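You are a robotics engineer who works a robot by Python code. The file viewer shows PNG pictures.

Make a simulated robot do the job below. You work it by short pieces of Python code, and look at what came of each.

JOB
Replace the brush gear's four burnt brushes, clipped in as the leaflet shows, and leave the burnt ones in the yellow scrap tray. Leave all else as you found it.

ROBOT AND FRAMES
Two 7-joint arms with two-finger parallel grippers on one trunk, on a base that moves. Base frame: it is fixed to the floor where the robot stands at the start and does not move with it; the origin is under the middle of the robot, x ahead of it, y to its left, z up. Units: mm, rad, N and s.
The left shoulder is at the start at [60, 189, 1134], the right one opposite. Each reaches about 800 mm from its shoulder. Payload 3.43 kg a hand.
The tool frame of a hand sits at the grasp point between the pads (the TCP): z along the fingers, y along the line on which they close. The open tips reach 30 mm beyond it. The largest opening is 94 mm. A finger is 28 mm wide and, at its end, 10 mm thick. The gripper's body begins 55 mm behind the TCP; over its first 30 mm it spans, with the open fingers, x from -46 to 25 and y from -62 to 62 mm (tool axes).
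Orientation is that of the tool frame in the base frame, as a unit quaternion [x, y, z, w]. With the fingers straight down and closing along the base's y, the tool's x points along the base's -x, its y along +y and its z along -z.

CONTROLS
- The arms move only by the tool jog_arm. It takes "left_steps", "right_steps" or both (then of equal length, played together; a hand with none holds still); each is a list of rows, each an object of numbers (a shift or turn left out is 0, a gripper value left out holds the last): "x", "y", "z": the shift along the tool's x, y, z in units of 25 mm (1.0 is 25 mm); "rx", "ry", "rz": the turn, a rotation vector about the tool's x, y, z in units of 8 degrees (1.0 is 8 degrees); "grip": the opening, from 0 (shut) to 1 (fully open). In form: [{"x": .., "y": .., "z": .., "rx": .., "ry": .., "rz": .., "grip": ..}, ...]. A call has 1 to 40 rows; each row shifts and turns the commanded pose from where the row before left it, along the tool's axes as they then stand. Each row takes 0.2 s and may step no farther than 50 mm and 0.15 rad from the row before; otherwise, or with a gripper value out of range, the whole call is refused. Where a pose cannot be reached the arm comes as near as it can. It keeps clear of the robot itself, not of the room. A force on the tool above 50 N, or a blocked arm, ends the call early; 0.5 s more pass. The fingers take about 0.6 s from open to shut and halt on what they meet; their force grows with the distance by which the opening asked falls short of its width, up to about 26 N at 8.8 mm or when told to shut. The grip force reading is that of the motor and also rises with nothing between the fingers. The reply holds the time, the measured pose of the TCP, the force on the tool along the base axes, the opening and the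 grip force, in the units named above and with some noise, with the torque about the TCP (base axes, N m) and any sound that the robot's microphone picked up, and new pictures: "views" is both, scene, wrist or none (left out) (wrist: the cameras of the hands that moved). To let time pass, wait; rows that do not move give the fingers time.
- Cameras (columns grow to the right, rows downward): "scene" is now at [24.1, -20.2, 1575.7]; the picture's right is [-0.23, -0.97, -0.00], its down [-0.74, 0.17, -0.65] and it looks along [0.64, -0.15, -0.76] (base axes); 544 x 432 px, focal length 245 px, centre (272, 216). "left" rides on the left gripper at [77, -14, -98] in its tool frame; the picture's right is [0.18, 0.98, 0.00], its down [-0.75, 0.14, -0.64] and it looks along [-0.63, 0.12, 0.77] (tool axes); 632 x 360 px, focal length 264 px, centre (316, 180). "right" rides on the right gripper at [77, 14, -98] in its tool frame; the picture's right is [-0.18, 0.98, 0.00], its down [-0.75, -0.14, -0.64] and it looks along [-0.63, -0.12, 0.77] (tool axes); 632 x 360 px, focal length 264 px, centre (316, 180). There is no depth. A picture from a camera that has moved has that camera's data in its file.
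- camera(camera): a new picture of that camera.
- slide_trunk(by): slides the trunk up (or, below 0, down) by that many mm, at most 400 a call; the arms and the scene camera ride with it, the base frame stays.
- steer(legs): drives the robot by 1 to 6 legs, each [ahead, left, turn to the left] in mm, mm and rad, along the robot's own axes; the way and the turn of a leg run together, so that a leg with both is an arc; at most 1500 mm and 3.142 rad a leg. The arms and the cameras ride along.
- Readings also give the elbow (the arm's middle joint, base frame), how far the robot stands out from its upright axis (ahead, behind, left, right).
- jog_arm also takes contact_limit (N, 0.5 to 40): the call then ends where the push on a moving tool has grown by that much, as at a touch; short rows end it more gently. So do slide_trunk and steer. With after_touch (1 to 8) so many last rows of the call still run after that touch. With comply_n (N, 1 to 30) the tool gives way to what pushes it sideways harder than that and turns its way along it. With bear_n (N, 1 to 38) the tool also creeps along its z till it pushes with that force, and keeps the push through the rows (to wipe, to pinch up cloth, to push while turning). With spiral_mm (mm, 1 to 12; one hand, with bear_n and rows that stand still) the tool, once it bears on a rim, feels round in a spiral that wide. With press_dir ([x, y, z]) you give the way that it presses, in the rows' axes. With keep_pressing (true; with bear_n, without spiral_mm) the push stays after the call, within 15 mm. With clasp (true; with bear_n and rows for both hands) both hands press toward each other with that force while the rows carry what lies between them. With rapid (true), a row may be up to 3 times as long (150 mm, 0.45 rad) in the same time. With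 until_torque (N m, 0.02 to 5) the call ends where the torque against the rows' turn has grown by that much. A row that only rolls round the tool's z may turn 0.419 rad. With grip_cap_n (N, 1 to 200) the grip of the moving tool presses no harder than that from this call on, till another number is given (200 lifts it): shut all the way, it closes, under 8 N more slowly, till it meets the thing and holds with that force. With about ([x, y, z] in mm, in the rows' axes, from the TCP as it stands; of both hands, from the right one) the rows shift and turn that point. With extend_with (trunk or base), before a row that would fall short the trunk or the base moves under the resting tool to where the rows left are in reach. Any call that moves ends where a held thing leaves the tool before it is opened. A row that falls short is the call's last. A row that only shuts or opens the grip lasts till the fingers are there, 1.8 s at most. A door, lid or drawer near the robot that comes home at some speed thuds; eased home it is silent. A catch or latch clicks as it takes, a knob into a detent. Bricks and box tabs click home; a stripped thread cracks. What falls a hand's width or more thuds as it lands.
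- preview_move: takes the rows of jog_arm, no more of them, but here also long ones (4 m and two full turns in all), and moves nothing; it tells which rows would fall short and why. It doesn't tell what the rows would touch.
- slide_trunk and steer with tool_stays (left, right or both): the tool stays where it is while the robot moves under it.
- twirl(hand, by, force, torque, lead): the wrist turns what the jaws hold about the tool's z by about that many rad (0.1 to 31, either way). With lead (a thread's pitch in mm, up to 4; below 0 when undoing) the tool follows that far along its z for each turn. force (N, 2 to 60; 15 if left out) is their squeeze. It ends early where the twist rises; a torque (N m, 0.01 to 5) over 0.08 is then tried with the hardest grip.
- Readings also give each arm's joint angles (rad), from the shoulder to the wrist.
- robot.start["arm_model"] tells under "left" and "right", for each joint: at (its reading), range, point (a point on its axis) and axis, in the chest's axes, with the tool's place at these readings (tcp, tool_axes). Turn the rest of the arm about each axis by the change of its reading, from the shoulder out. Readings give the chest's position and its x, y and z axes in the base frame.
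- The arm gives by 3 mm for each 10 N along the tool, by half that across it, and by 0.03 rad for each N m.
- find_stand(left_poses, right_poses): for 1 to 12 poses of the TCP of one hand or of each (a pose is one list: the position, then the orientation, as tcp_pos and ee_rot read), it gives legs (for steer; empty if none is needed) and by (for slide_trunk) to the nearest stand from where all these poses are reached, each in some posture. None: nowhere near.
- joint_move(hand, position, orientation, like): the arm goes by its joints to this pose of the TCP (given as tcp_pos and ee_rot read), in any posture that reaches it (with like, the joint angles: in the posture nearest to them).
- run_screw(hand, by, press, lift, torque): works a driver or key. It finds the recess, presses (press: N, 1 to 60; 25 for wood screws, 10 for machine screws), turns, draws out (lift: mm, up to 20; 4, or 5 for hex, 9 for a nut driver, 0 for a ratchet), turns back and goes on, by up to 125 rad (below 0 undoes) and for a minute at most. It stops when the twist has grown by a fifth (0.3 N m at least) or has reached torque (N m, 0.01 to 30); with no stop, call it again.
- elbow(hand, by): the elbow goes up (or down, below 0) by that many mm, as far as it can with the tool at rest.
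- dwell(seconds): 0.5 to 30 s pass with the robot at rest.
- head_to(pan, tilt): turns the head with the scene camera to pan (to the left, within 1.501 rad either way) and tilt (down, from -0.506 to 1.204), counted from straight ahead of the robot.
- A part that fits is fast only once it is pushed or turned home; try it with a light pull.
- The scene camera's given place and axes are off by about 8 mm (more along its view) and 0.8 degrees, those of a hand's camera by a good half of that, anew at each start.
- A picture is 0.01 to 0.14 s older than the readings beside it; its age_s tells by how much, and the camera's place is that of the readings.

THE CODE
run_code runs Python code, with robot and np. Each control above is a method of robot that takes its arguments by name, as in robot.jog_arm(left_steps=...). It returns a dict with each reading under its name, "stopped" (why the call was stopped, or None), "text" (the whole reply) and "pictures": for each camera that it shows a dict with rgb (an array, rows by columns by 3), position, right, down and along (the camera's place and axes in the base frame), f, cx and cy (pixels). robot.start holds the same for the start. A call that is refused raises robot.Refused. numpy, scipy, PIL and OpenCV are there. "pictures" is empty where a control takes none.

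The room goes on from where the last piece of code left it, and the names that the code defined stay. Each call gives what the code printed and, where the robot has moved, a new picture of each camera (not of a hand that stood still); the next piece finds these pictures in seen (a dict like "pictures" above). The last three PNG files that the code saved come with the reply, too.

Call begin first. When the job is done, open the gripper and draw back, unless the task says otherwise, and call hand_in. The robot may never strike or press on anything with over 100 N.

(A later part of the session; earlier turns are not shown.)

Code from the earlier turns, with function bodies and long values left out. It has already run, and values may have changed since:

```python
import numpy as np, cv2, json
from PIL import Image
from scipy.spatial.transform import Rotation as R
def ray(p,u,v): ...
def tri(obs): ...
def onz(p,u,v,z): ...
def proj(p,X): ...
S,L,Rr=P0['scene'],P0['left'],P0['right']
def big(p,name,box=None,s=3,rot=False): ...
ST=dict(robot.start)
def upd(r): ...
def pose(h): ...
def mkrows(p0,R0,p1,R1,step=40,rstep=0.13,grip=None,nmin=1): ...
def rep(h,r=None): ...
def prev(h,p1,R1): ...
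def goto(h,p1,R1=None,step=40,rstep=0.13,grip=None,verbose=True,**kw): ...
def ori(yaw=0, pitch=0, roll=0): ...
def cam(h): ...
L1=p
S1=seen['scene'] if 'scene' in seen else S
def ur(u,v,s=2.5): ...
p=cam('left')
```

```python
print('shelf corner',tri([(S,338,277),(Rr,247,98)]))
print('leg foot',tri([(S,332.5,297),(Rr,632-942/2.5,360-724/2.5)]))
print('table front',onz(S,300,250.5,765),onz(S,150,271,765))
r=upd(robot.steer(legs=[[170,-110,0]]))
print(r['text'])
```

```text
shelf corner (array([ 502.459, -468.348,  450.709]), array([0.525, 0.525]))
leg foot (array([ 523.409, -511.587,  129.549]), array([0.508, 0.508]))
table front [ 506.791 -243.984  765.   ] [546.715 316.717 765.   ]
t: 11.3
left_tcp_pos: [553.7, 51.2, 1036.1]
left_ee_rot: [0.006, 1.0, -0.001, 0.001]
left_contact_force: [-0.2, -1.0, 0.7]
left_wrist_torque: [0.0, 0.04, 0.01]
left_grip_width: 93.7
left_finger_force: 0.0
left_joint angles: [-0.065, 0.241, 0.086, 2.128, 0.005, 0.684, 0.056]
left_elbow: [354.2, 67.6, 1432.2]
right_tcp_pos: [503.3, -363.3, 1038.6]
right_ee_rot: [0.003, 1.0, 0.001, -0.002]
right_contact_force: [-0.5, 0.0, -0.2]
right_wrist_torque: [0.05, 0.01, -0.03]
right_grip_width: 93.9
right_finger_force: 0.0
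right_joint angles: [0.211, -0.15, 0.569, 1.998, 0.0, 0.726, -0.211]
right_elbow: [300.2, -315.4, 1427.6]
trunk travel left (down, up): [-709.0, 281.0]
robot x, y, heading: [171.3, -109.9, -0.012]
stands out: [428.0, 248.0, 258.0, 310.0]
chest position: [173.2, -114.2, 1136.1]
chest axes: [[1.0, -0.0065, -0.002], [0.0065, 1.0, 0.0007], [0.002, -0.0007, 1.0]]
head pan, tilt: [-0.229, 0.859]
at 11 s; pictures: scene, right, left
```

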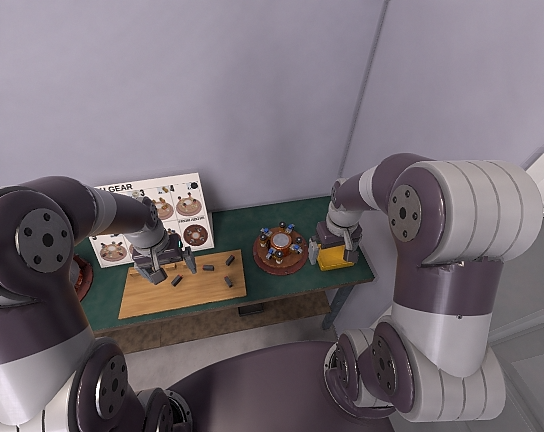

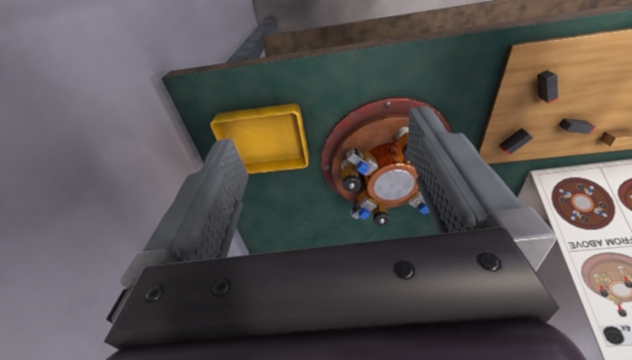

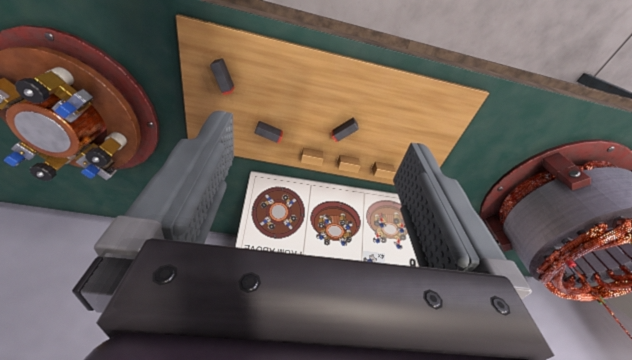

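```python
print('comm',tri([(seen['right'],393,185),(seen['left'],43,133),(seen['scene'],282,240),(L,126,193)]))
def go(h,p1,R1=None,tol=0.6,it=2,check=True,verbose=True,**kw):
    p1=np.array(p1,float)
    if R1 is None:R1=pose(h)[1]
    if check:
        p0,R0=pose(h);rows=mkrows(p0,R0,p1,R1)
        t=robot.preview_move(**{h+'_steps':rows[:40]})['text']
        if 'every row is in reach' not in t:
            print('NOT MOVED:',t);raise RuntimeError('unreachable')
    r=goto(h,p1,R1,verbose=False,**kw)
    kw.pop('grip',None)
    for i in range(it):
        if r['stopped']:break
        p,Q=pose(h)
        if np.linalg.norm(p-p1)<tol and (Q.inv()*R1).magnitude()<0.006:break
        r=goto(h,p1,R1,verbose=False,**kw)
    if verbose or r['stopped']:rep(h)
    return r
V={}
def snap(h,name):
    p=cam(h);p=dict(p);p['tcp']=pose(h)[0];p['R']=pose(h)[1];p['h']=h;V[name]=p;return p
go('right',[620,-283,930],ori(0,0))
p=snap('right','a0');big(p,'a0.png',box=(170,20,470,250),s=5,rot=True)
print(ST['right_joint angles'])
```

```text
comm (array([ 705.893, -287.21 ,  829.741]), array([3.945, 5.12 , 7.834, 1.321]))
right t 14.6 p [ 619.9 -283.7  929.3] z [ 0.002 -0.002 -1.   ] x [-1.    -0.002 -0.002] F [0.3, -0.3, -0.4] w 93.9 gf 0.1 stop None
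[-0.058, 0.393, 0.606, 1.571, -0.003, 0.571, 0.052]
at 15 s; pictures: scene, right, a0.png
```

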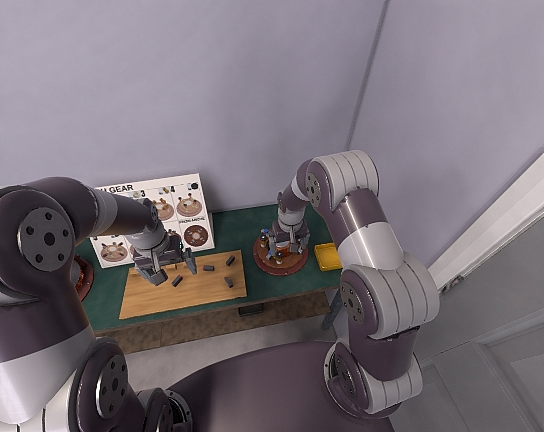

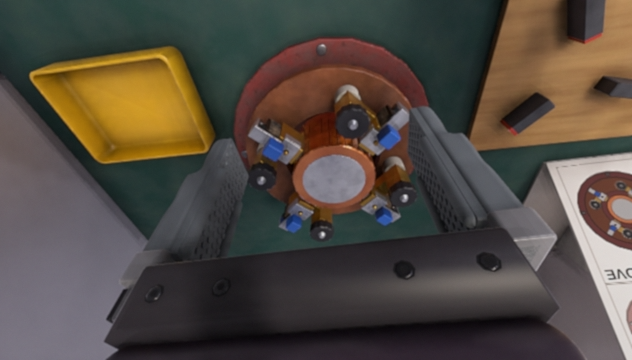

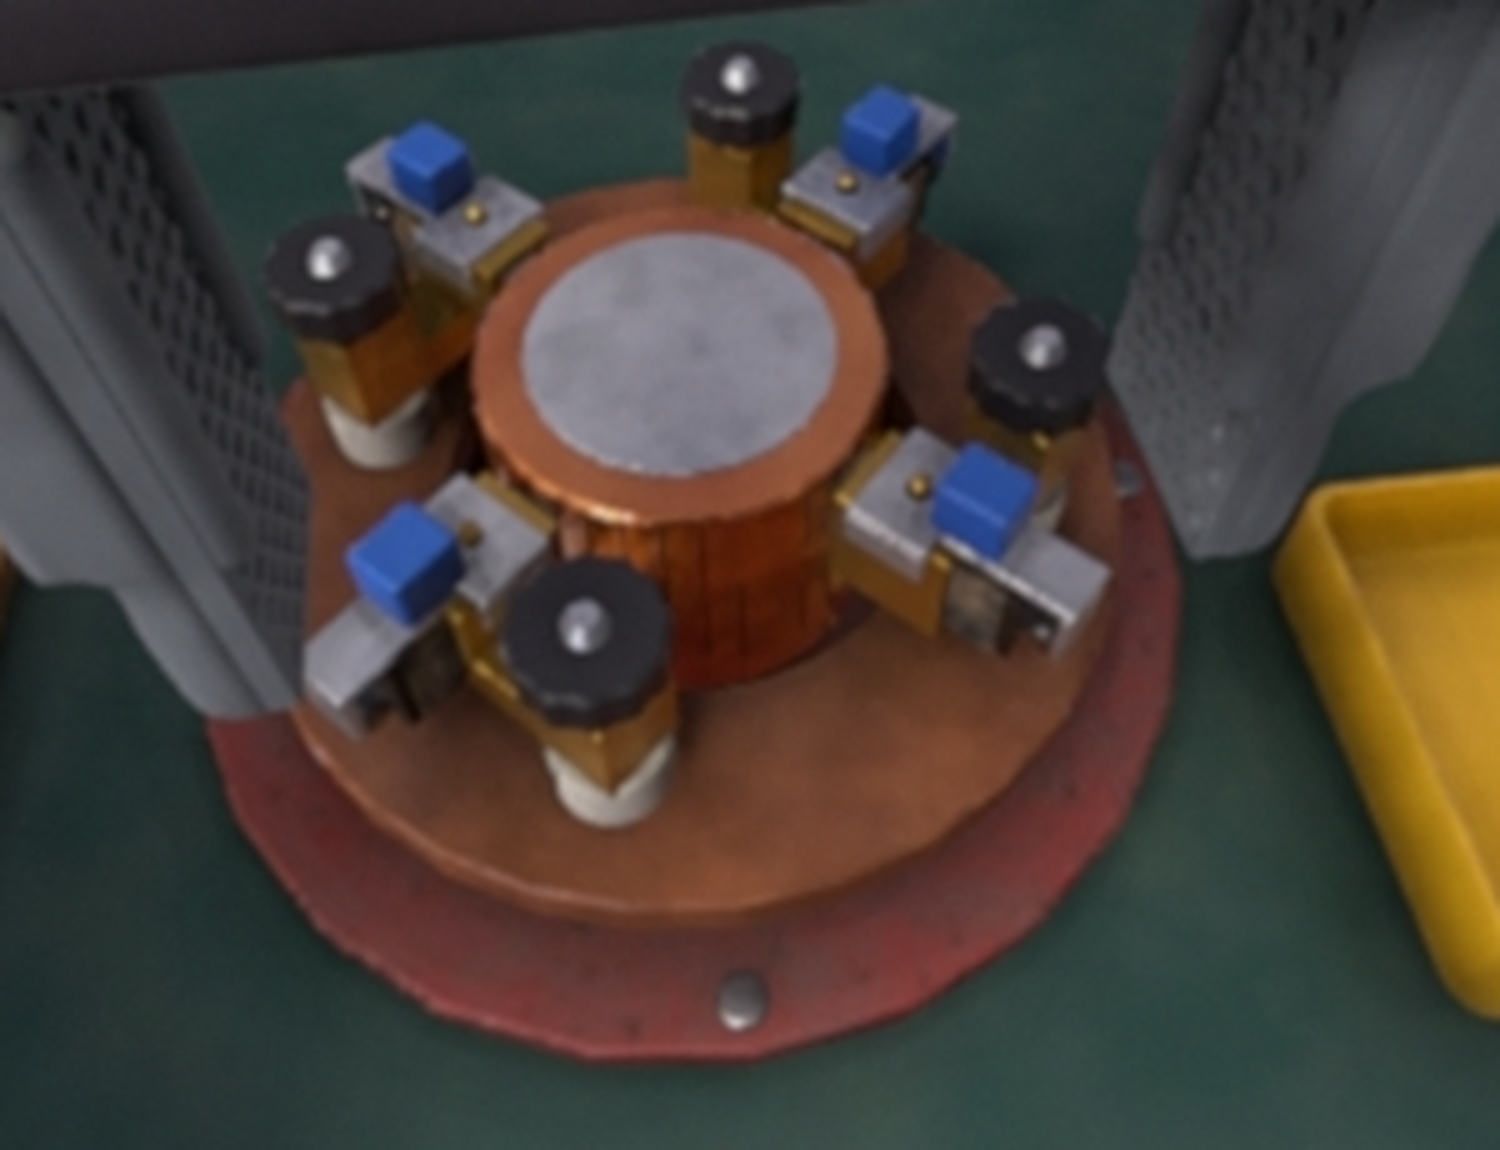

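```python
sc=seen['scene']
for uv in [(177,281),(208,268),(230,259),(228,281)]: print(onz(sc,*uv,780))
go('left',[520,120,1000],ori(-100,0))
print(ST['left_joint angles'])
p=snap('left','base');big(p,'l1.png',s=2.5,rot=True)
```

```text
[651.258 101.214 780.   ]
[677.493  -8.126 780.   ]
[696.406 -90.869 780.   ]
[609.574 -73.03  780.   ]
left t 19.1 p [520.  120.7 998.9] z [ 0.008 -0.001 -1.   ] x [0.173 0.985 0.001] F [-0.5, 0.6, 0.4] w 93.7 gf 0.1 stop None
[0.161, 0.199, 0.197, 2.231, 0.0, 0.508, -1.899]
at 19 s; pictures: scene, left, l1.png
```

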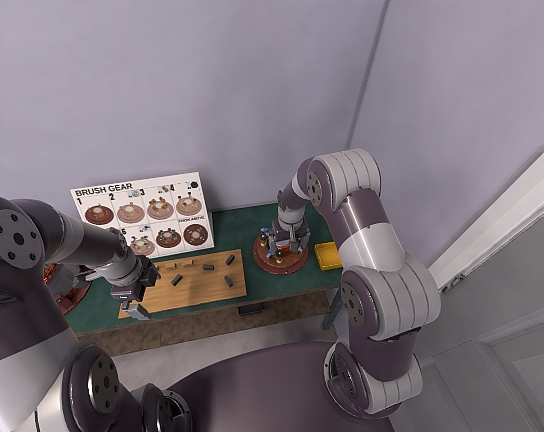

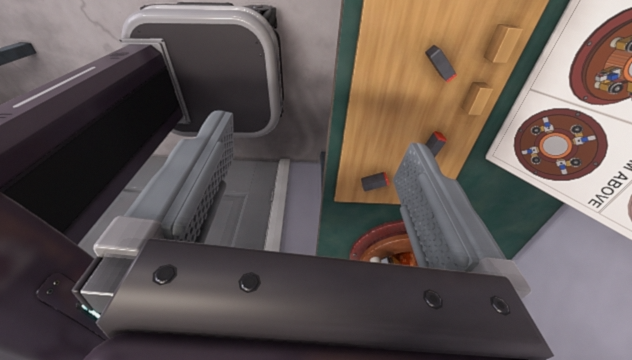

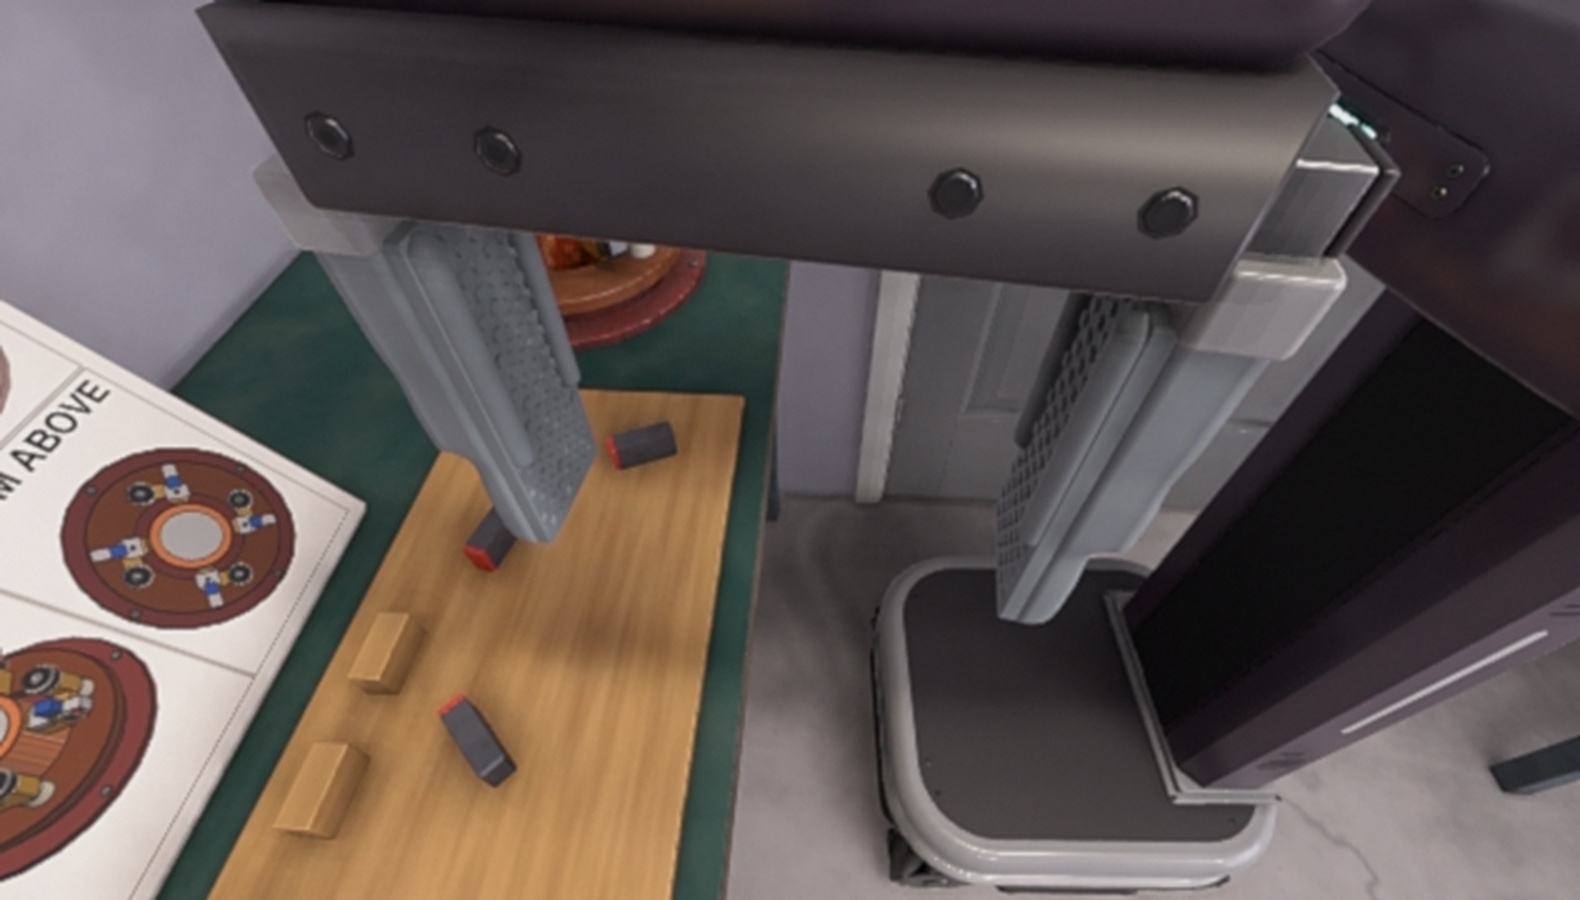

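```python
print('base front',onz(p,280,80,200),onz(p,280,80,300),'table',onz(p,325,140,765))
go('left',[520,80,1020],ori(0,0))
go('right',[520,-340,1020],ori(0,0))
r=upd(robot.steer(legs=[[85,-40,0]]))
print(r['text'])
```

```text
base front [ 409.069 -114.964  200.   ] [421.336 -80.11  300.   ] table [537.014  -3.761 765.   ]
left t 23.6 p [ 518.6   79.9 1020.6] z [-0.004  0.004 -1.   ] x [-1.    -0.     0.004] F [-0.2, 0.2, 0.1] w 93.7 gf 0.1 stop None
right t 26.0 p [ 519.2 -339.3 1020.5] z [-0.004  0.004 -1.   ] x [-1.    -0.     0.004] F [-0.4, 0.5, -0.6] w 93.9 gf 0.1 stop None
t: 27.7
left_tcp_pos: [603.0, 40.5, 1021.6]
left_ee_rot: [-0.001, 1.0, 0.002, -0.002]
left_contact_force: [-0.6, 0.8, 0.1]
left_wrist_torque: [0.0, -0.02, 0.02]
left_grip_width: 93.7
left_finger_force: 0.1
left_joint angles: [0.023, 0.136, 0.188, 2.22, -0.003, 0.599, -0.014]
left_elbow: [420.6, 39.6, 1430.9]
right_tcp_pos: [605.7, -378.5, 1019.8]
right_ee_rot: [-0.001, 1.0, 0.002, -0.001]
right_contact_force: [-0.2, -0.3, 0.3]
right_wrist_torque: [0.02, -0.02, 0.02]
right_grip_width: 93.9
right_finger_force: 0.0
right_joint angles: [0.122, -0.073, 0.574, 1.963, 0.003, 0.679, -0.134]
right_elbow: [410.4, -353.7, 1415.3]
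trunk travel left (down, up): [-706.0, 284.0]
robot x, y, heading: [259.0, -151.6, -0.007]
stands out: [397.0, 253.0, 265.0, 286.0]
chest position: [257.8, -153.1, 1133.5]
chest axes: [[1.0, -0.0051, -0.0005], [0.0051, 1.0, 0.0], [0.0005, 0.0, 1.0]]
head pan, tilt: [-0.229, 0.859]
at 28 s; pictures: scene, right, left
```

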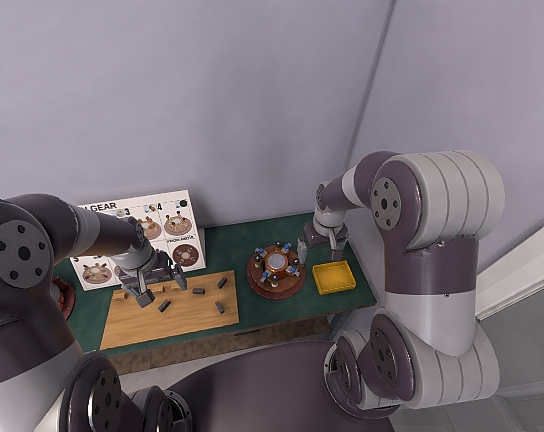

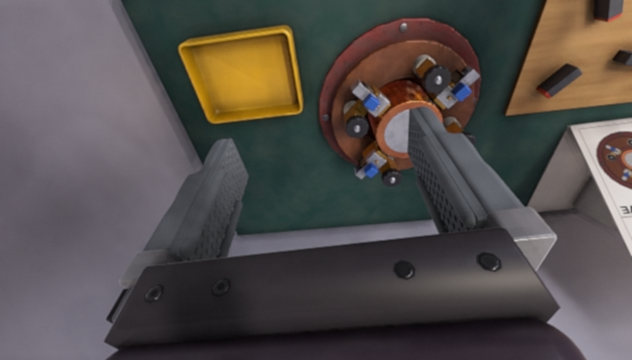

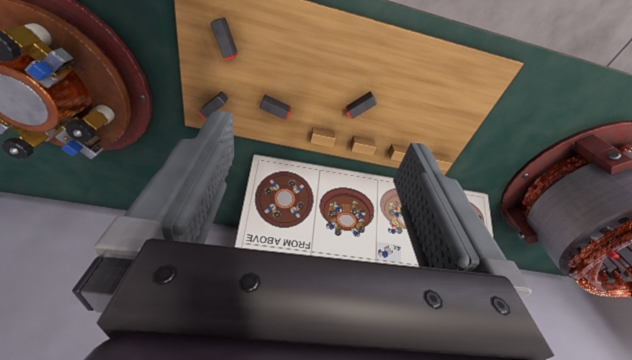

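```python
C=np.array([700,-285.])
def viewpose(yaw,d=55,z=905,side=0):
    a=np.radians(yaw);hd=np.array([np.cos(a),np.sin(a)]);lf=np.array([-hd[1],hd[0]])
    xy=C-d*hd+side*lf
    return [xy[0],xy[1],z],ori(yaw)
for i,yw in enumerate([0,-45,-90,-135]):
    go('right',*viewpose(yw),it=1)
    robot.dwell(seconds=0.5); upd(robot.dwell(seconds=0.5))
    snap('right','r%d'%yw)
def sheet(names,fn,box=(190,60,460,250),s=3,cols=2):
    ims=[Image.fromarray(V[n]['rgb']).crop(box).resize(((box[2]-box[0])*s,(box[3]-box[1])*s),Image.LANCZOS).rotate(180) for n in names]
    w,h=ims[0].size;rows=(len(ims)+cols-1)//cols
    o=Image.new('RGB',(w*cols,h*rows))
    for i,m in enumerate(ims):o.paste(m,((i%cols)*w,(i//cols)*h))
    o.save(fn)
sheet(['r0','r-45','r-90','r-135'],'a.png')
```

```text
right t 29.5 p [ 643.3 -285.9  903.6] z [ 0.006  0.    -1.   ] x [-1.    -0.002 -0.006] F [-1.6, 0.4, 0.3] w 93.9 gf 0.1 stop None
right t 33.1 p [ 659.9 -246.5  904.8] z [-0.001 -0.002 -1.   ] x [-0.707  0.707 -0.001] F [0.7, -0.2, -0.3] w 93.9 gf 0.1 stop None
right t 36.3 p [ 698.7 -230.5  906.2] z [-0.001  0.004 -1.   ] x [-0.003  1.     0.004] F [-0.4, -0.3, 0.7] w 93.9 gf 0.1 stop None
right t 39.7 p [ 739.3 -245.6  905.9] z [ 0.003 -0.003 -1.   ] x [0.705 0.709 0.   ] F [-0.8, -0.6, 0.3] w 93.9 gf 0.0 stop None
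at 41 s; pictures: scene, right, a.png
```

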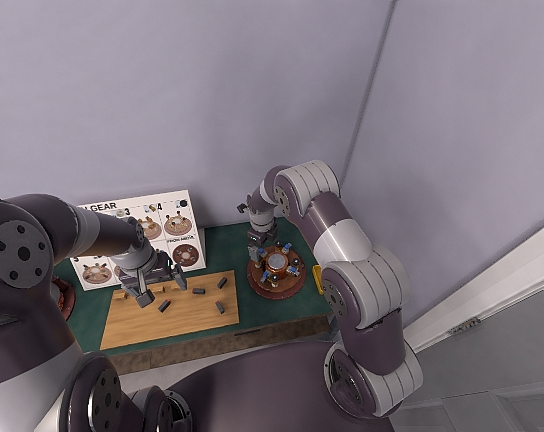

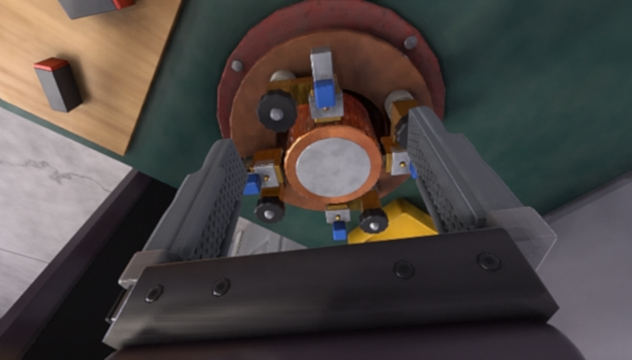

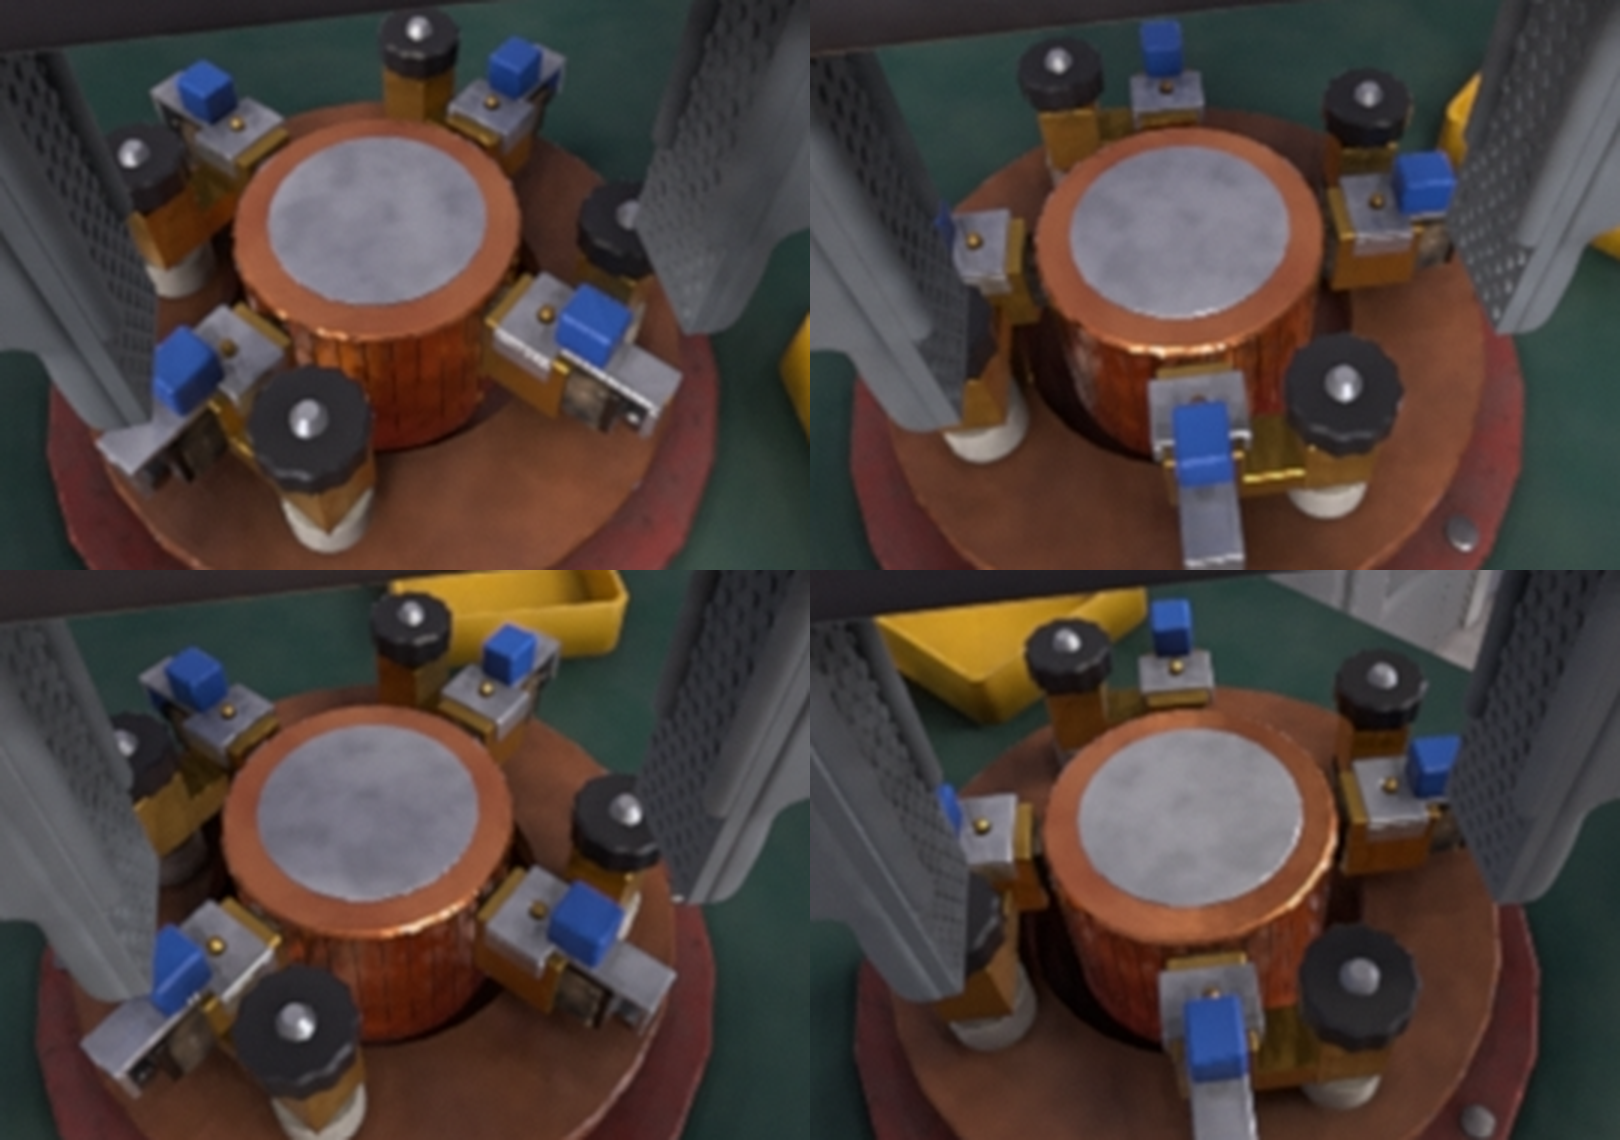

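```python
def settle(s=0.5): return upd(robot.dwell(seconds=s))
for nm,yw,d,z in [('rh-60',-60,95,980),('rh20',20,95,980),('r45',45,55,905),('r90',90,55,905),('r135',135,55,905),('rh110',110,80,970)]:
    go('right',*viewpose(yw,d,z),it=1)
    settle()
    snap('right',nm)
sheet(['r45','r90','r135','rh110'],'a.png')
print(ST['right_joint angles'])
```

```text
right t 43.9 p [ 651.  -204.4  982.3] z [ 0.001  0.006 -1.   ] x [-0.498  0.867  0.005] F [-0.4, -0.8, -0.6] w 93.9 gf 0.1 stop None
right t 47.6 p [ 610.6 -317.1  978.6] z [ 0.003 -0.004 -1.   ] x [-0.941 -0.339 -0.001] F [-0.3, 0.3, 0.7] w 93.9 gf 0.1 stop None
right t 49.8 p [ 661.6 -324.   903.5] z [ 0.001  0.003 -1.   ] x [-0.702 -0.712 -0.003] F [-0.5, 1.0, -0.5] w 93.9 gf 0.0 stop None
right t 52.5 p [ 699.9 -340.4  906.2] z [ 0.001  0.004 -1.   ] x [-0.003 -1.    -0.004] F [0.2, -0.7, -0.7] w 93.9 gf 0.0 stop None
right t 54.9 p [ 738.7 -323.5  904.6] z [ 0.    -0.004 -1.   ] x [ 0.709 -0.705  0.003] F [0.0, -0.8, 0.1] w 93.9 gf 0.1 stop None
right t 57.2 p [ 728.1 -361.9  969.3] z [-0.001 -0.002 -1.   ] x [ 0.345 -0.938  0.001] F [0.0, 0.5, -0.3] w 93.9 gf 0.1 stop None
[0.04, 0.384, 0.511, 1.515, -0.003, 0.731, -1.965]
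at 58 s; pictures: scene, right, a.png
```

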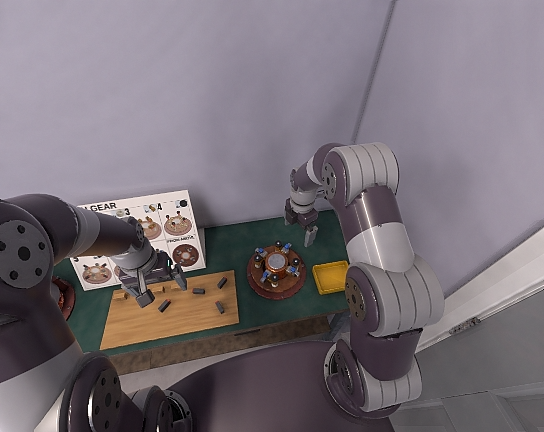

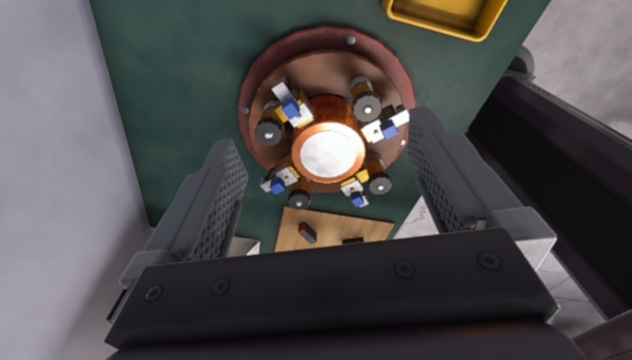

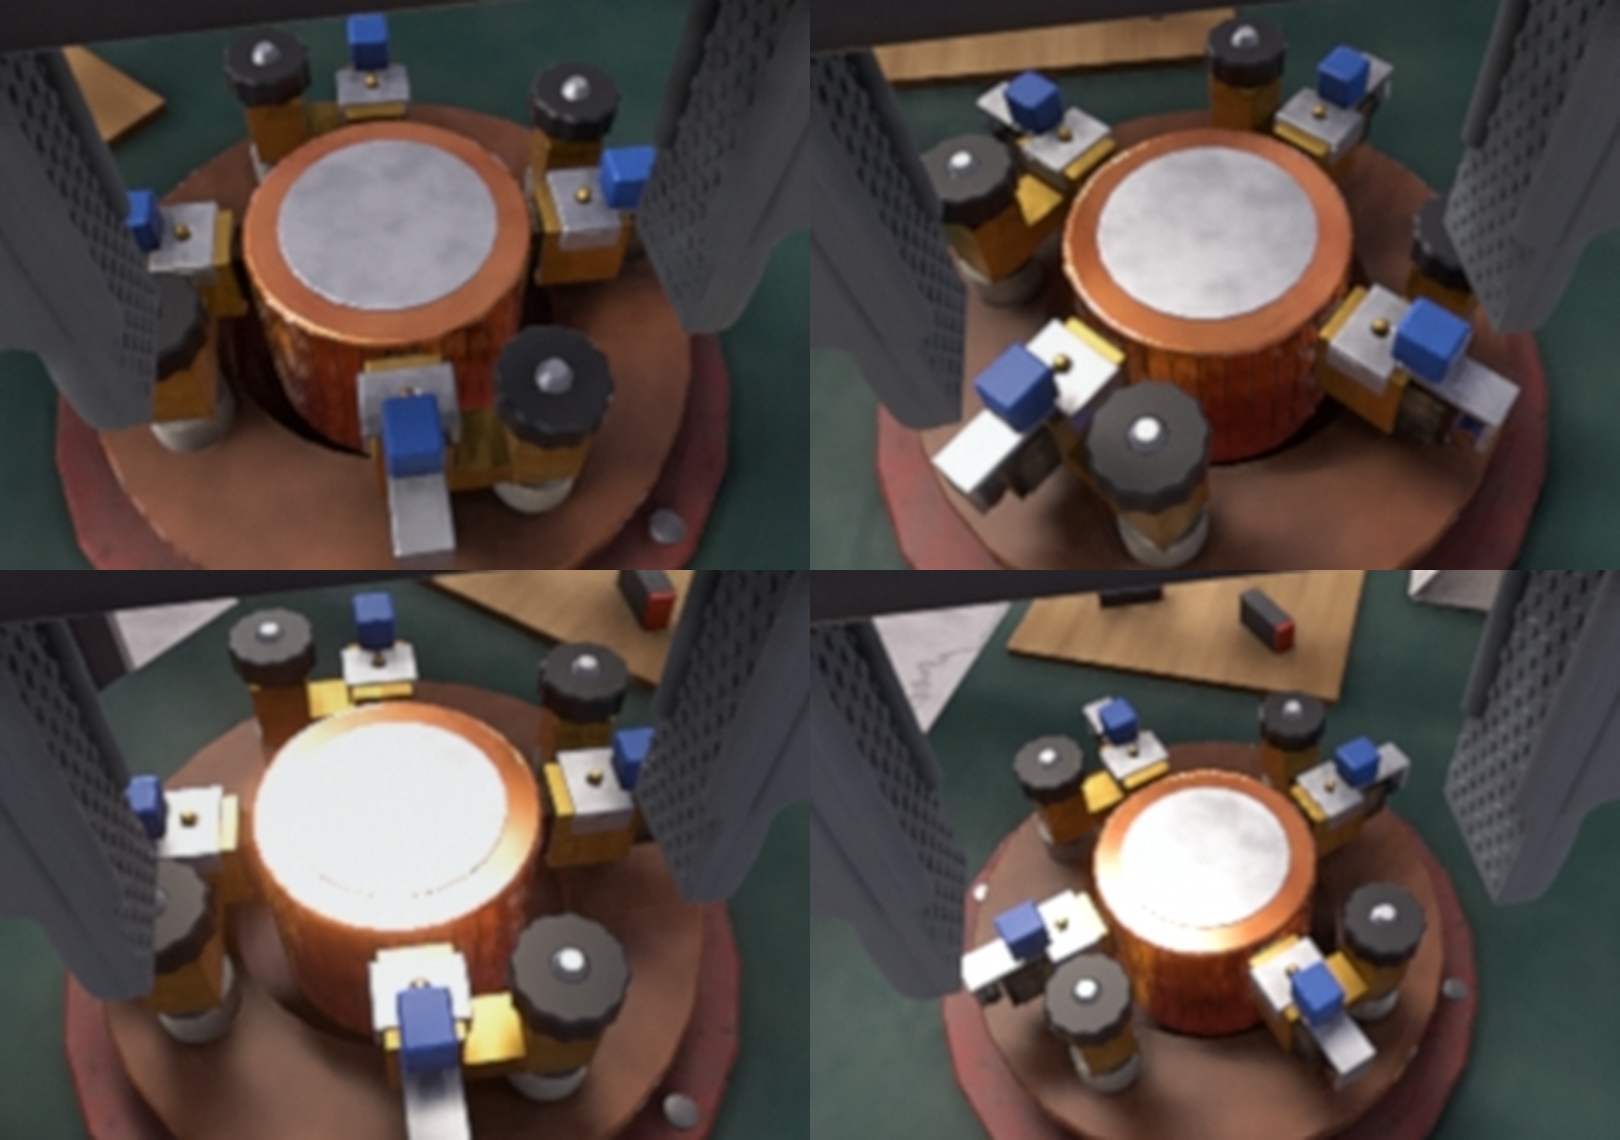

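```python
from scipy.optimize import least_squares
def Rc(p): 
    return R.from_matrix(np.stack([p['right'],p['down'],p['along']],1))
for n,p in V.items():
    if p['h']=='right':
        print(n,p['R'].inv().apply(p['position']-p['tcp']),(p['R'].inv()*Rc(p)).as_rotvec(), p['age_s'])
for i in range(5):
    r=robot.camera(camera='right');q=r['pictures']['right']
    print(q['position'],np.round(q['along']*1000,1),r.get('right_tcp_pos'),r.get('right_ee_rot'),r.get('t'))
print(r.keys())
def T(U,Vv,box=(190,60,460,250),s=3):
    w=(box[2]-box[0])*s;h=(box[3]-box[1])*s
    return box[2]-(U%w)/s, box[3]-(Vv%h)/s
OBS={'r0':dict(A=(228,348),B=(546,314),C=(491,102),D=(237,124)),
'r-45':dict(C=(1166,88),B=(1377,201),D=(974,241)),
'r-90':dict(D=(215,945),A=(538,911),B=(486,689),C=(227,711)),
'r-135':dict(B=(1177,666),A=(1390,785),C=(981,826)),
'r45':dict(D=(371,81),A=(181,232),C=(583,195)),
'r90':dict(B=(1061,363),C=(1380,327),D=(1319,112),A=(1064,134)),
'r135':dict(A=(378,659),B=(189,819),D=(594,778)),
'rh110':dict(A=(1133,752),D=(1330,787),B=(1062,923),C=(1292,971))}
OB=[(n,k,*T(*uv)) for n,d in OBS.items() for k,uv in d.items()]
def corr(p,c):
    q=dict(p);Q=Rc(p)
    q['position']=p['position']+Q.apply(c[:3]);M=(Q*R.from_rotvec(c[3:6])).as_matrix()
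    q['right'],q['down'],q['along']=M.T
    return q
K='ABCD'
x0=np.concatenate([np.zeros(6)]+[tri([(V[n],u,v) for n,kk,u,v in OB if kk==k])[0] for k in K])
print(x0[6:].reshape(4,3))
def res(x):
    o=[]
    for n,k,u,v in OB:
        i=K.index(k);o+=list(proj(corr(V[n],x[:6]),x[6+3*i:9+3*i])-[u,v])
    return np.concatenate([np.array(o)/0.4,x[:3]/3,x[3:6]/0.006])
s=least_squares(res,x0);print(s.x[:6]);print(s.x[6:].reshape(4,3));print(np.round(s.fun[:-6]*0.4,2), np.std(s.fun[:-6]*0.4))
print(np.sqrt(np.diag(np.linalg.inv(s.jac.T@s.jac))))
```

```text
a0 [ 76.073  15.456 -98.083] [-0.505 -0.609  1.679] 0.024
r0 [ 77.783  14.356 -97.212] [-0.505 -0.61   1.675] 0.041
r-45 [ 77.827  15.906 -97.789] [-0.51  -0.609  1.679] 0.031
r-90 [ 76.776  15.577 -98.797] [-0.506 -0.609  1.678] 0.021
r-135 [ 76.15   15.675 -97.607] [-0.506 -0.611  1.676] 0.027
rh-60 [ 77.205  15.04  -96.455] [-0.507 -0.611  1.675] 0.041
rh20 [ 77.146  13.509 -98.401] [-0.506 -0.61   1.674] 0.015
r45 [ 76.287  15.477 -99.783] [-0.505 -0.609  1.678] 0.036
r90 [ 77.429  13.844 -96.849] [-0.502 -0.608  1.675] 0.041
r135 [ 77.482  13.717 -96.415] [-0.509 -0.609  1.674] 0.029
rh110 [ 76.195  14.624 -95.989] [-0.505 -0.609  1.677] 0.033
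[ 740.7 -438.2 1065.3] [-106.7  631.5 -768.1] None None None
[ 740.7 -438.2 1065.3] [-106.7  631.5 -768.1] None None None
[ 740.7 -438.2 1065.3] [-106.7  631.5 -768.1] None None None
[ 740.7 -438.2 1065.3] [-106.7  631.5 -768.1] None None None
[ 740.7 -438.2 1065.3] [-106.7  631.5 -768.1] None None None
dict_keys(['stopped', 'text', 'taken', 'pictures'])
[[ 666.964 -244.505  839.176]
 [ 663.721 -320.714  838.569]
 [ 739.99  -323.494  838.793]
 [ 743.275 -247.218  838.537]]
[-4.168 -2.678 -1.284  0.     0.004 -0.009]
[[ 666.632 -243.624  834.06 ]
 [ 663.169 -321.723  833.348]
 [ 741.276 -325.173  833.99 ]
 [ 744.923 -247.152  833.557]]
[ 1.17  1.36  0.44  1.13  0.44  1.29  0.61  1.17 -0.53  1.13 -0.41  0.82 -0.95  0.98 -0.39 -1.42 -0.6  -0.24  0.35 -1.3  -0.24 -1.07  0.56 -1.7
 -0.14 -0.46 -0.39 -0.81 -1.83 -1.81 -2.24 -1.86 -1.65 -1.4   1.13  0.21  0.89  0.76  0.66  0.3   0.9   0.59  0.1   0.03  0.64  0.08 -0.63  0.47
  0.76  0.75  0.24  0.77  1.19 -0.03  0.05  0.31] 0.9533213697321012
[0.731 2.293 2.55  0.002 0.003 0.005 0.45  0.539 3.452 0.473 0.482 3.444 0.514 0.547 3.437 0.578 0.512 3.45 ]
at 58 s; pictures: none, as the robot has not moved
```

```python
for i in range(8):
    r=settle()
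    q=cam('right')
    print(r['t'],r['right_tcp_pos'],r['right_ee_rot'],q['position'],np.round(q['along']*1000,1),r['right_joint angles'],r['chest position'],r['robot x, y, heading'],r['right_contact_force'])
for n,p in V.items():
    if p['h']=='right': print(n,p['tcp'],p['position'])
```

```text
58.2 [728.0, -361.8, 969.2] [0.82, -0.572, 0.0, 0.001] [ 740.7 -438.2 1065.3] [-106.7  631.5 -768.1] [0.04, 0.384, 0.511, 1.515, -0.003, 0.731, -1.965] [257.9, -154.2, 1132.8] [258.8, -151.6, -0.007] [-0.5, -0.4, 0.0]
58.7 [728.0, -361.8, 969.2] [0.82, -0.572, 0.0, 0.001] [ 740.7 -438.2 1065.3] [-106.7  631.5 -768.1] [0.04, 0.384, 0.511, 1.515, -0.003, 0.731, -1.965] [257.9, -154.2, 1132.8] [258.8, -151.6, -0.007] [-0.1, -0.8, 0.3]
59.2 [728.0, -361.8, 969.2] [0.82, -0.573, 0.001, 0.001] [ 740.7 -438.2 1065.3] [-106.7  631.5 -768.1] [0.04, 0.384, 0.511, 1.515, -0.003, 0.731, -1.965] [257.9, -154.2, 1132.8] [258.8, -151.6, -0.007] [0.1, 0.0, 0.4]
59.7 [728.0, -361.8, 969.2] [0.82, -0.573, 0.001, 0.001] [ 740.7 -438.2 1065.3] [-106.7  631.5 -768.1] [0.04, 0.384, 0.511, 1.515, -0.003, 0.731, -1.965] [257.9, -154.2, 1132.8] [258.8, -151.6, -0.007] [-1.3, -0.4, -0.8]
60.2 [728.0, -361.8, 969.2] [0.82, -0.573, 0.001, 0.001] [ 740.7 -438.2 1065.3] [-106.7  631.5 -768.1] [0.04, 0.384, 0.511, 1.515, -0.003, 0.731, -1.965] [257.9, -154.2, 1132.8] [258.8, -151.6, -0.007] [-0.7, 0.1, 0.1]
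60.7 [728.0, -361.8, 969.2] [0.82, -0.573, 0.0, 0.001] [ 740.7 -438.2 1065.3] [-106.7  631.5 -768.1] [0.04, 0.384, 0.511, 1.515, -0.003, 0.731, -1.965] [257.9, -154.2, 1132.8] [258.8, -151.6, -0.007] [-0.2, -0.5, 0.2]
61.2 [728.0, -361.8, 969.2] [0.82, -0.573, 0.0, 0.001] [ 740.7 -438.2 1065.3] [-106.7  631.5 -768.1] [0.04, 0.384, 0.511, 1.515, -0.003, 0.731, -1.965] [257.9, -154.2, 1132.8] [258.8, -151.6, -0.007] [1.2, 0.5, -0.6]
61.8 [728.0, -361.8, 969.2] [0.82, -0.573, 0.0, 0.001] [ 740.7 -438.2 1065.3] [-106.7  631.5 -768.1] [0.04, 0.384, 0.511, 1.515, -0.003, 0.731, -1.965] [257.9, -154.2, 1132.8] [258.8, -151.6, -0.007] [-1.1, 0.3, 0.1]
a0 [ 619.9 -283.7  929.3] [ 543.6 -268.2 1027.2]
r0 [ 643.7 -285.8  903.4] [ 565.5 -271.6 1000.3]
r-45 [ 659.9 -246.4  904.8] [ 616.1 -180.  1002.5]
r-90 [ 698.7 -230.4  905.9] [ 714.2 -154.  1005. ]
r-135 [ 739.3 -245.5  905.9] [ 803.8 -202.3 1003.6]
rh-60 [ 651.1 -204.5  982. ] [ 625.9 -130.7 1079. ]
rh20 [ 610.7 -317.   978.6] [ 533.5 -330.2 1077. ]
r45 [ 661.6 -324.4  903.7] [ 596.9 -368.1 1003.3]
r90 [ 699.6 -340.4  906.2] [ 685.4 -418.2 1002.7]
r135 [ 738.6 -323.6  904.6] [ 783.7 -387.5 1001.4]
rh110 [ 728.  -361.8  969.2] [ 740.7 -438.2 1065.3]
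at 62 s; pictures: scene
```

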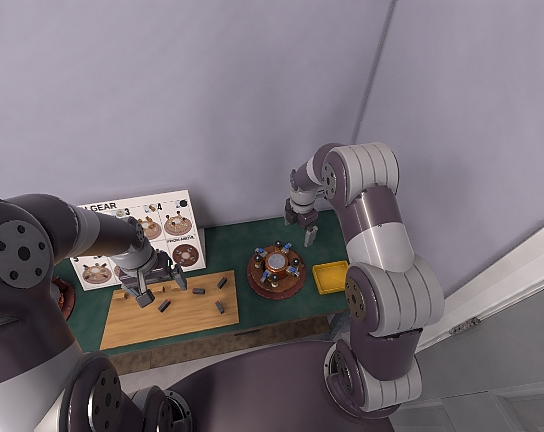

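```python
names=[n for n in V if V[n]['h']=='right']
mt=np.mean([V[n]['R'].inv().apply(V[n]['position']-V[n]['tcp']) for n in names],0)
mR=R.concatenate([V[n]['R'].inv()*Rc(V[n]) for n in names]).mean()
print(mt)
for n in names:
    p=V[n];print(n,p['tcp'],p['position']-p['tcp']-p['R'].apply(mt),(Rc(p)*(p['R']*mR).inv()).as_rotvec()*1000)
def fromtcp(p,useRc=False):
    q=dict(p);Q=Rc(p)*mR.inv() if useRc else p['R']
    q['position']=p['tcp']+Q.apply(mt);q['right'],q['down'],q['along']=(Q*mR).as_matrix().T
    return q
for mode in (0,1):
    W={n:fromtcp(V[n],mode) for n in names}
    def res(x):
        o=[]
        for n,k,u,v in OB:
            i=K.index(k);o+=list(proj(corr(W[n],x[:6]),x[6+3*i:9+3*i])-[u,v])
        return np.concatenate([np.array(o)/0.4,x[:3]/3,x[3:6]/0.006])
    s=least_squares(res,x0);print(s.x[:6]);print(s.x[6:].reshape(4,3));print(np.round(s.fun[:-6]*0.4,2), np.std(s.fun[:-6]*0.4))
```

```text
[ 76.941  14.835 -97.58 ]
a0 [ 619.9 -283.7  929.3] [0.866 0.625 0.504] [ 0.48   1.052 -2.57 ]
r0 [ 643.7 -285.8  903.4] [-0.84  -0.48  -0.372] [-0.821  0.061  0.983]
r-45 [ 659.9 -246.4  904.8] [0.129 1.384 0.206] [ 0.848 -4.183 -1.313]
r-90 [ 698.7 -230.4  905.9] [ 0.744 -0.168  1.215] [ 0.084 -0.716 -1.069]
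r-135 [ 739.3 -245.5  905.9] [ 0.038 -1.153  0.031] [ 0.145  1.032 -0.204]
rh-60 [ 651.1 -204.5  982. ] [ 0.047  0.34  -1.123] [-1.607 -0.358  0.745]
rh20 [ 610.7 -317.   978.6] [ 0.259 -1.313  0.826] [-0.823 -0.314  1.79 ]
r45 [ 661.6 -324.4  903.7] [-0.     0.911  2.206] [-0.907  0.58  -1.167]
r90 [ 699.6 -340.4  906.2] [ 0.991 -0.488 -0.732] [-3.027 -2.082  1.523]
r135 [ 738.6 -323.6  904.6] [ 1.172  0.4   -1.168] [0.526 1.896 2.326]
rh110 [ 728.  -361.8  969.2] [-0.062  0.77  -1.592] [-0.817 -0.702 -1.07 ]
[-4.269  1.223 -0.774  0.001  0.006 -0.004]
[[ 667.237 -244.099  840.426]
 [ 663.267 -320.139  840.252]
 [ 739.533 -324.009  839.978]
 [ 743.098 -248.185  840.11 ]]
[ 0.95 -0.25 -0.07 -0.09 -0.06  0.04  0.01 -0.19  0.53  0.51  0.49  0.25  0.43  0.46 -0.15 -0.25 -0.38  0.29  0.02 -0.1  -0.09 -0.55  0.41 -0.28
  0.15  0.72 -0.62  0.07 -0.74 -0.09 -0.46  0.14 -0.74  0.27  0.23 -0.52  0.05 -0.45  0.16 -0.78 -0.3  -0.75 -0.58 -0.19 -0.25  0.45 -0.47  0.64
  0.01 -0.    0.74  0.15  0.48  0.34  0.4   0.28] 0.41621076500235776
[-4.586  1.355 -0.154  0.001  0.008 -0.005]
[[ 667.234 -244.373  840.584]
 [ 663.47  -320.152  840.437]
 [ 739.498 -323.88   840.217]
 [ 742.888 -248.337  840.409]]
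[ 0.92 -0.27 -0.1  -0.15 -0.18  0.06 -0.12 -0.05  0.39  0.26  0.25  0.27  0.09  0.12 -0.12 -0.16 -0.41  0.4   0.13 -0.03  0.03 -0.56  0.55 -0.4
  0.3   0.65 -0.4   0.02 -0.64  0.07 -0.34  0.04 -0.71  0.42  0.44 -0.26  0.19 -0.41  0.14 -0.53 -0.18 -0.4  -0.85 -0.47 -0.48  0.27 -0.73  0.41
  0.16 -0.04  0.88  0.22  0.51  0.3   0.45  0.32] 0.3973185430754911
at 62 s; pictures: none, as the robot has not moved
```

```python
C=np.array([703.3,-284.1])
go('right',[560,-460,1000],ori(0))
for nm,yw,d,z in [('lh-20',-20,95,980),('l-48',-48,55,905),('l-93',-93,55,905),('l-138',-138,55,905)]:
    go('left',*viewpose(yw,d,z),it=1)
    settle()
    snap('left',nm);print(ST['left_joint angles'])
BL=(170,60,440,250)
sheet(['lh-20','l-48','l-93','l-138'],'a.png',box=BL)
```

```text
right t 66.2 p [ 557.7 -460.6 1001.5] z [ 0.  0. -1.] x [-1.     0.002  0.   ] F [-0.2, 0.5, -0.1] w 93.9 gf 0.2 stop None
left t 69.7 p [ 613.5 -249.9  981. ] z [-0.002  0.002 -1.   ] x [-0.941  0.339  0.002] F [0.6, -0.9, -0.4] w 93.7 gf 0.1 stop None
[-0.759, 0.536, 0.159, 1.744, -0.002, 0.705, 0.419]
left t 72.9 p [ 666.7 -241.9  905.4] z [-0.003 -0.003 -1.   ] x [-0.672  0.741  0.   ] F [0.4, -0.2, -0.8] w 93.7 gf 0.1 stop None
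[-0.661, 0.766, 0.19, 1.567, 0.007, 0.616, -0.173]
left t 75.7 p [ 706.9 -228.5  905.4] z [ 0.006 -0.003 -1.   ] x [ 0.05   0.999 -0.003] F [0.0, 0.0, 0.3] w 93.7 gf 0.0 stop None
[-0.59, 0.831, 0.166, 1.461, -0.002, 0.675, -1.025]
left t 78.7 p [ 742.8 -248.4  903.5] z [ 0.001 -0.004 -1.   ] x [ 0.739  0.674 -0.001] F [0.0, 0.9, -0.2] w 93.7 gf 0.1 stop None
[-0.579, 0.976, 0.098, 1.243, 0.003, 0.82, -1.82]
at 79 s; pictures: scene, right, left, a.png
```

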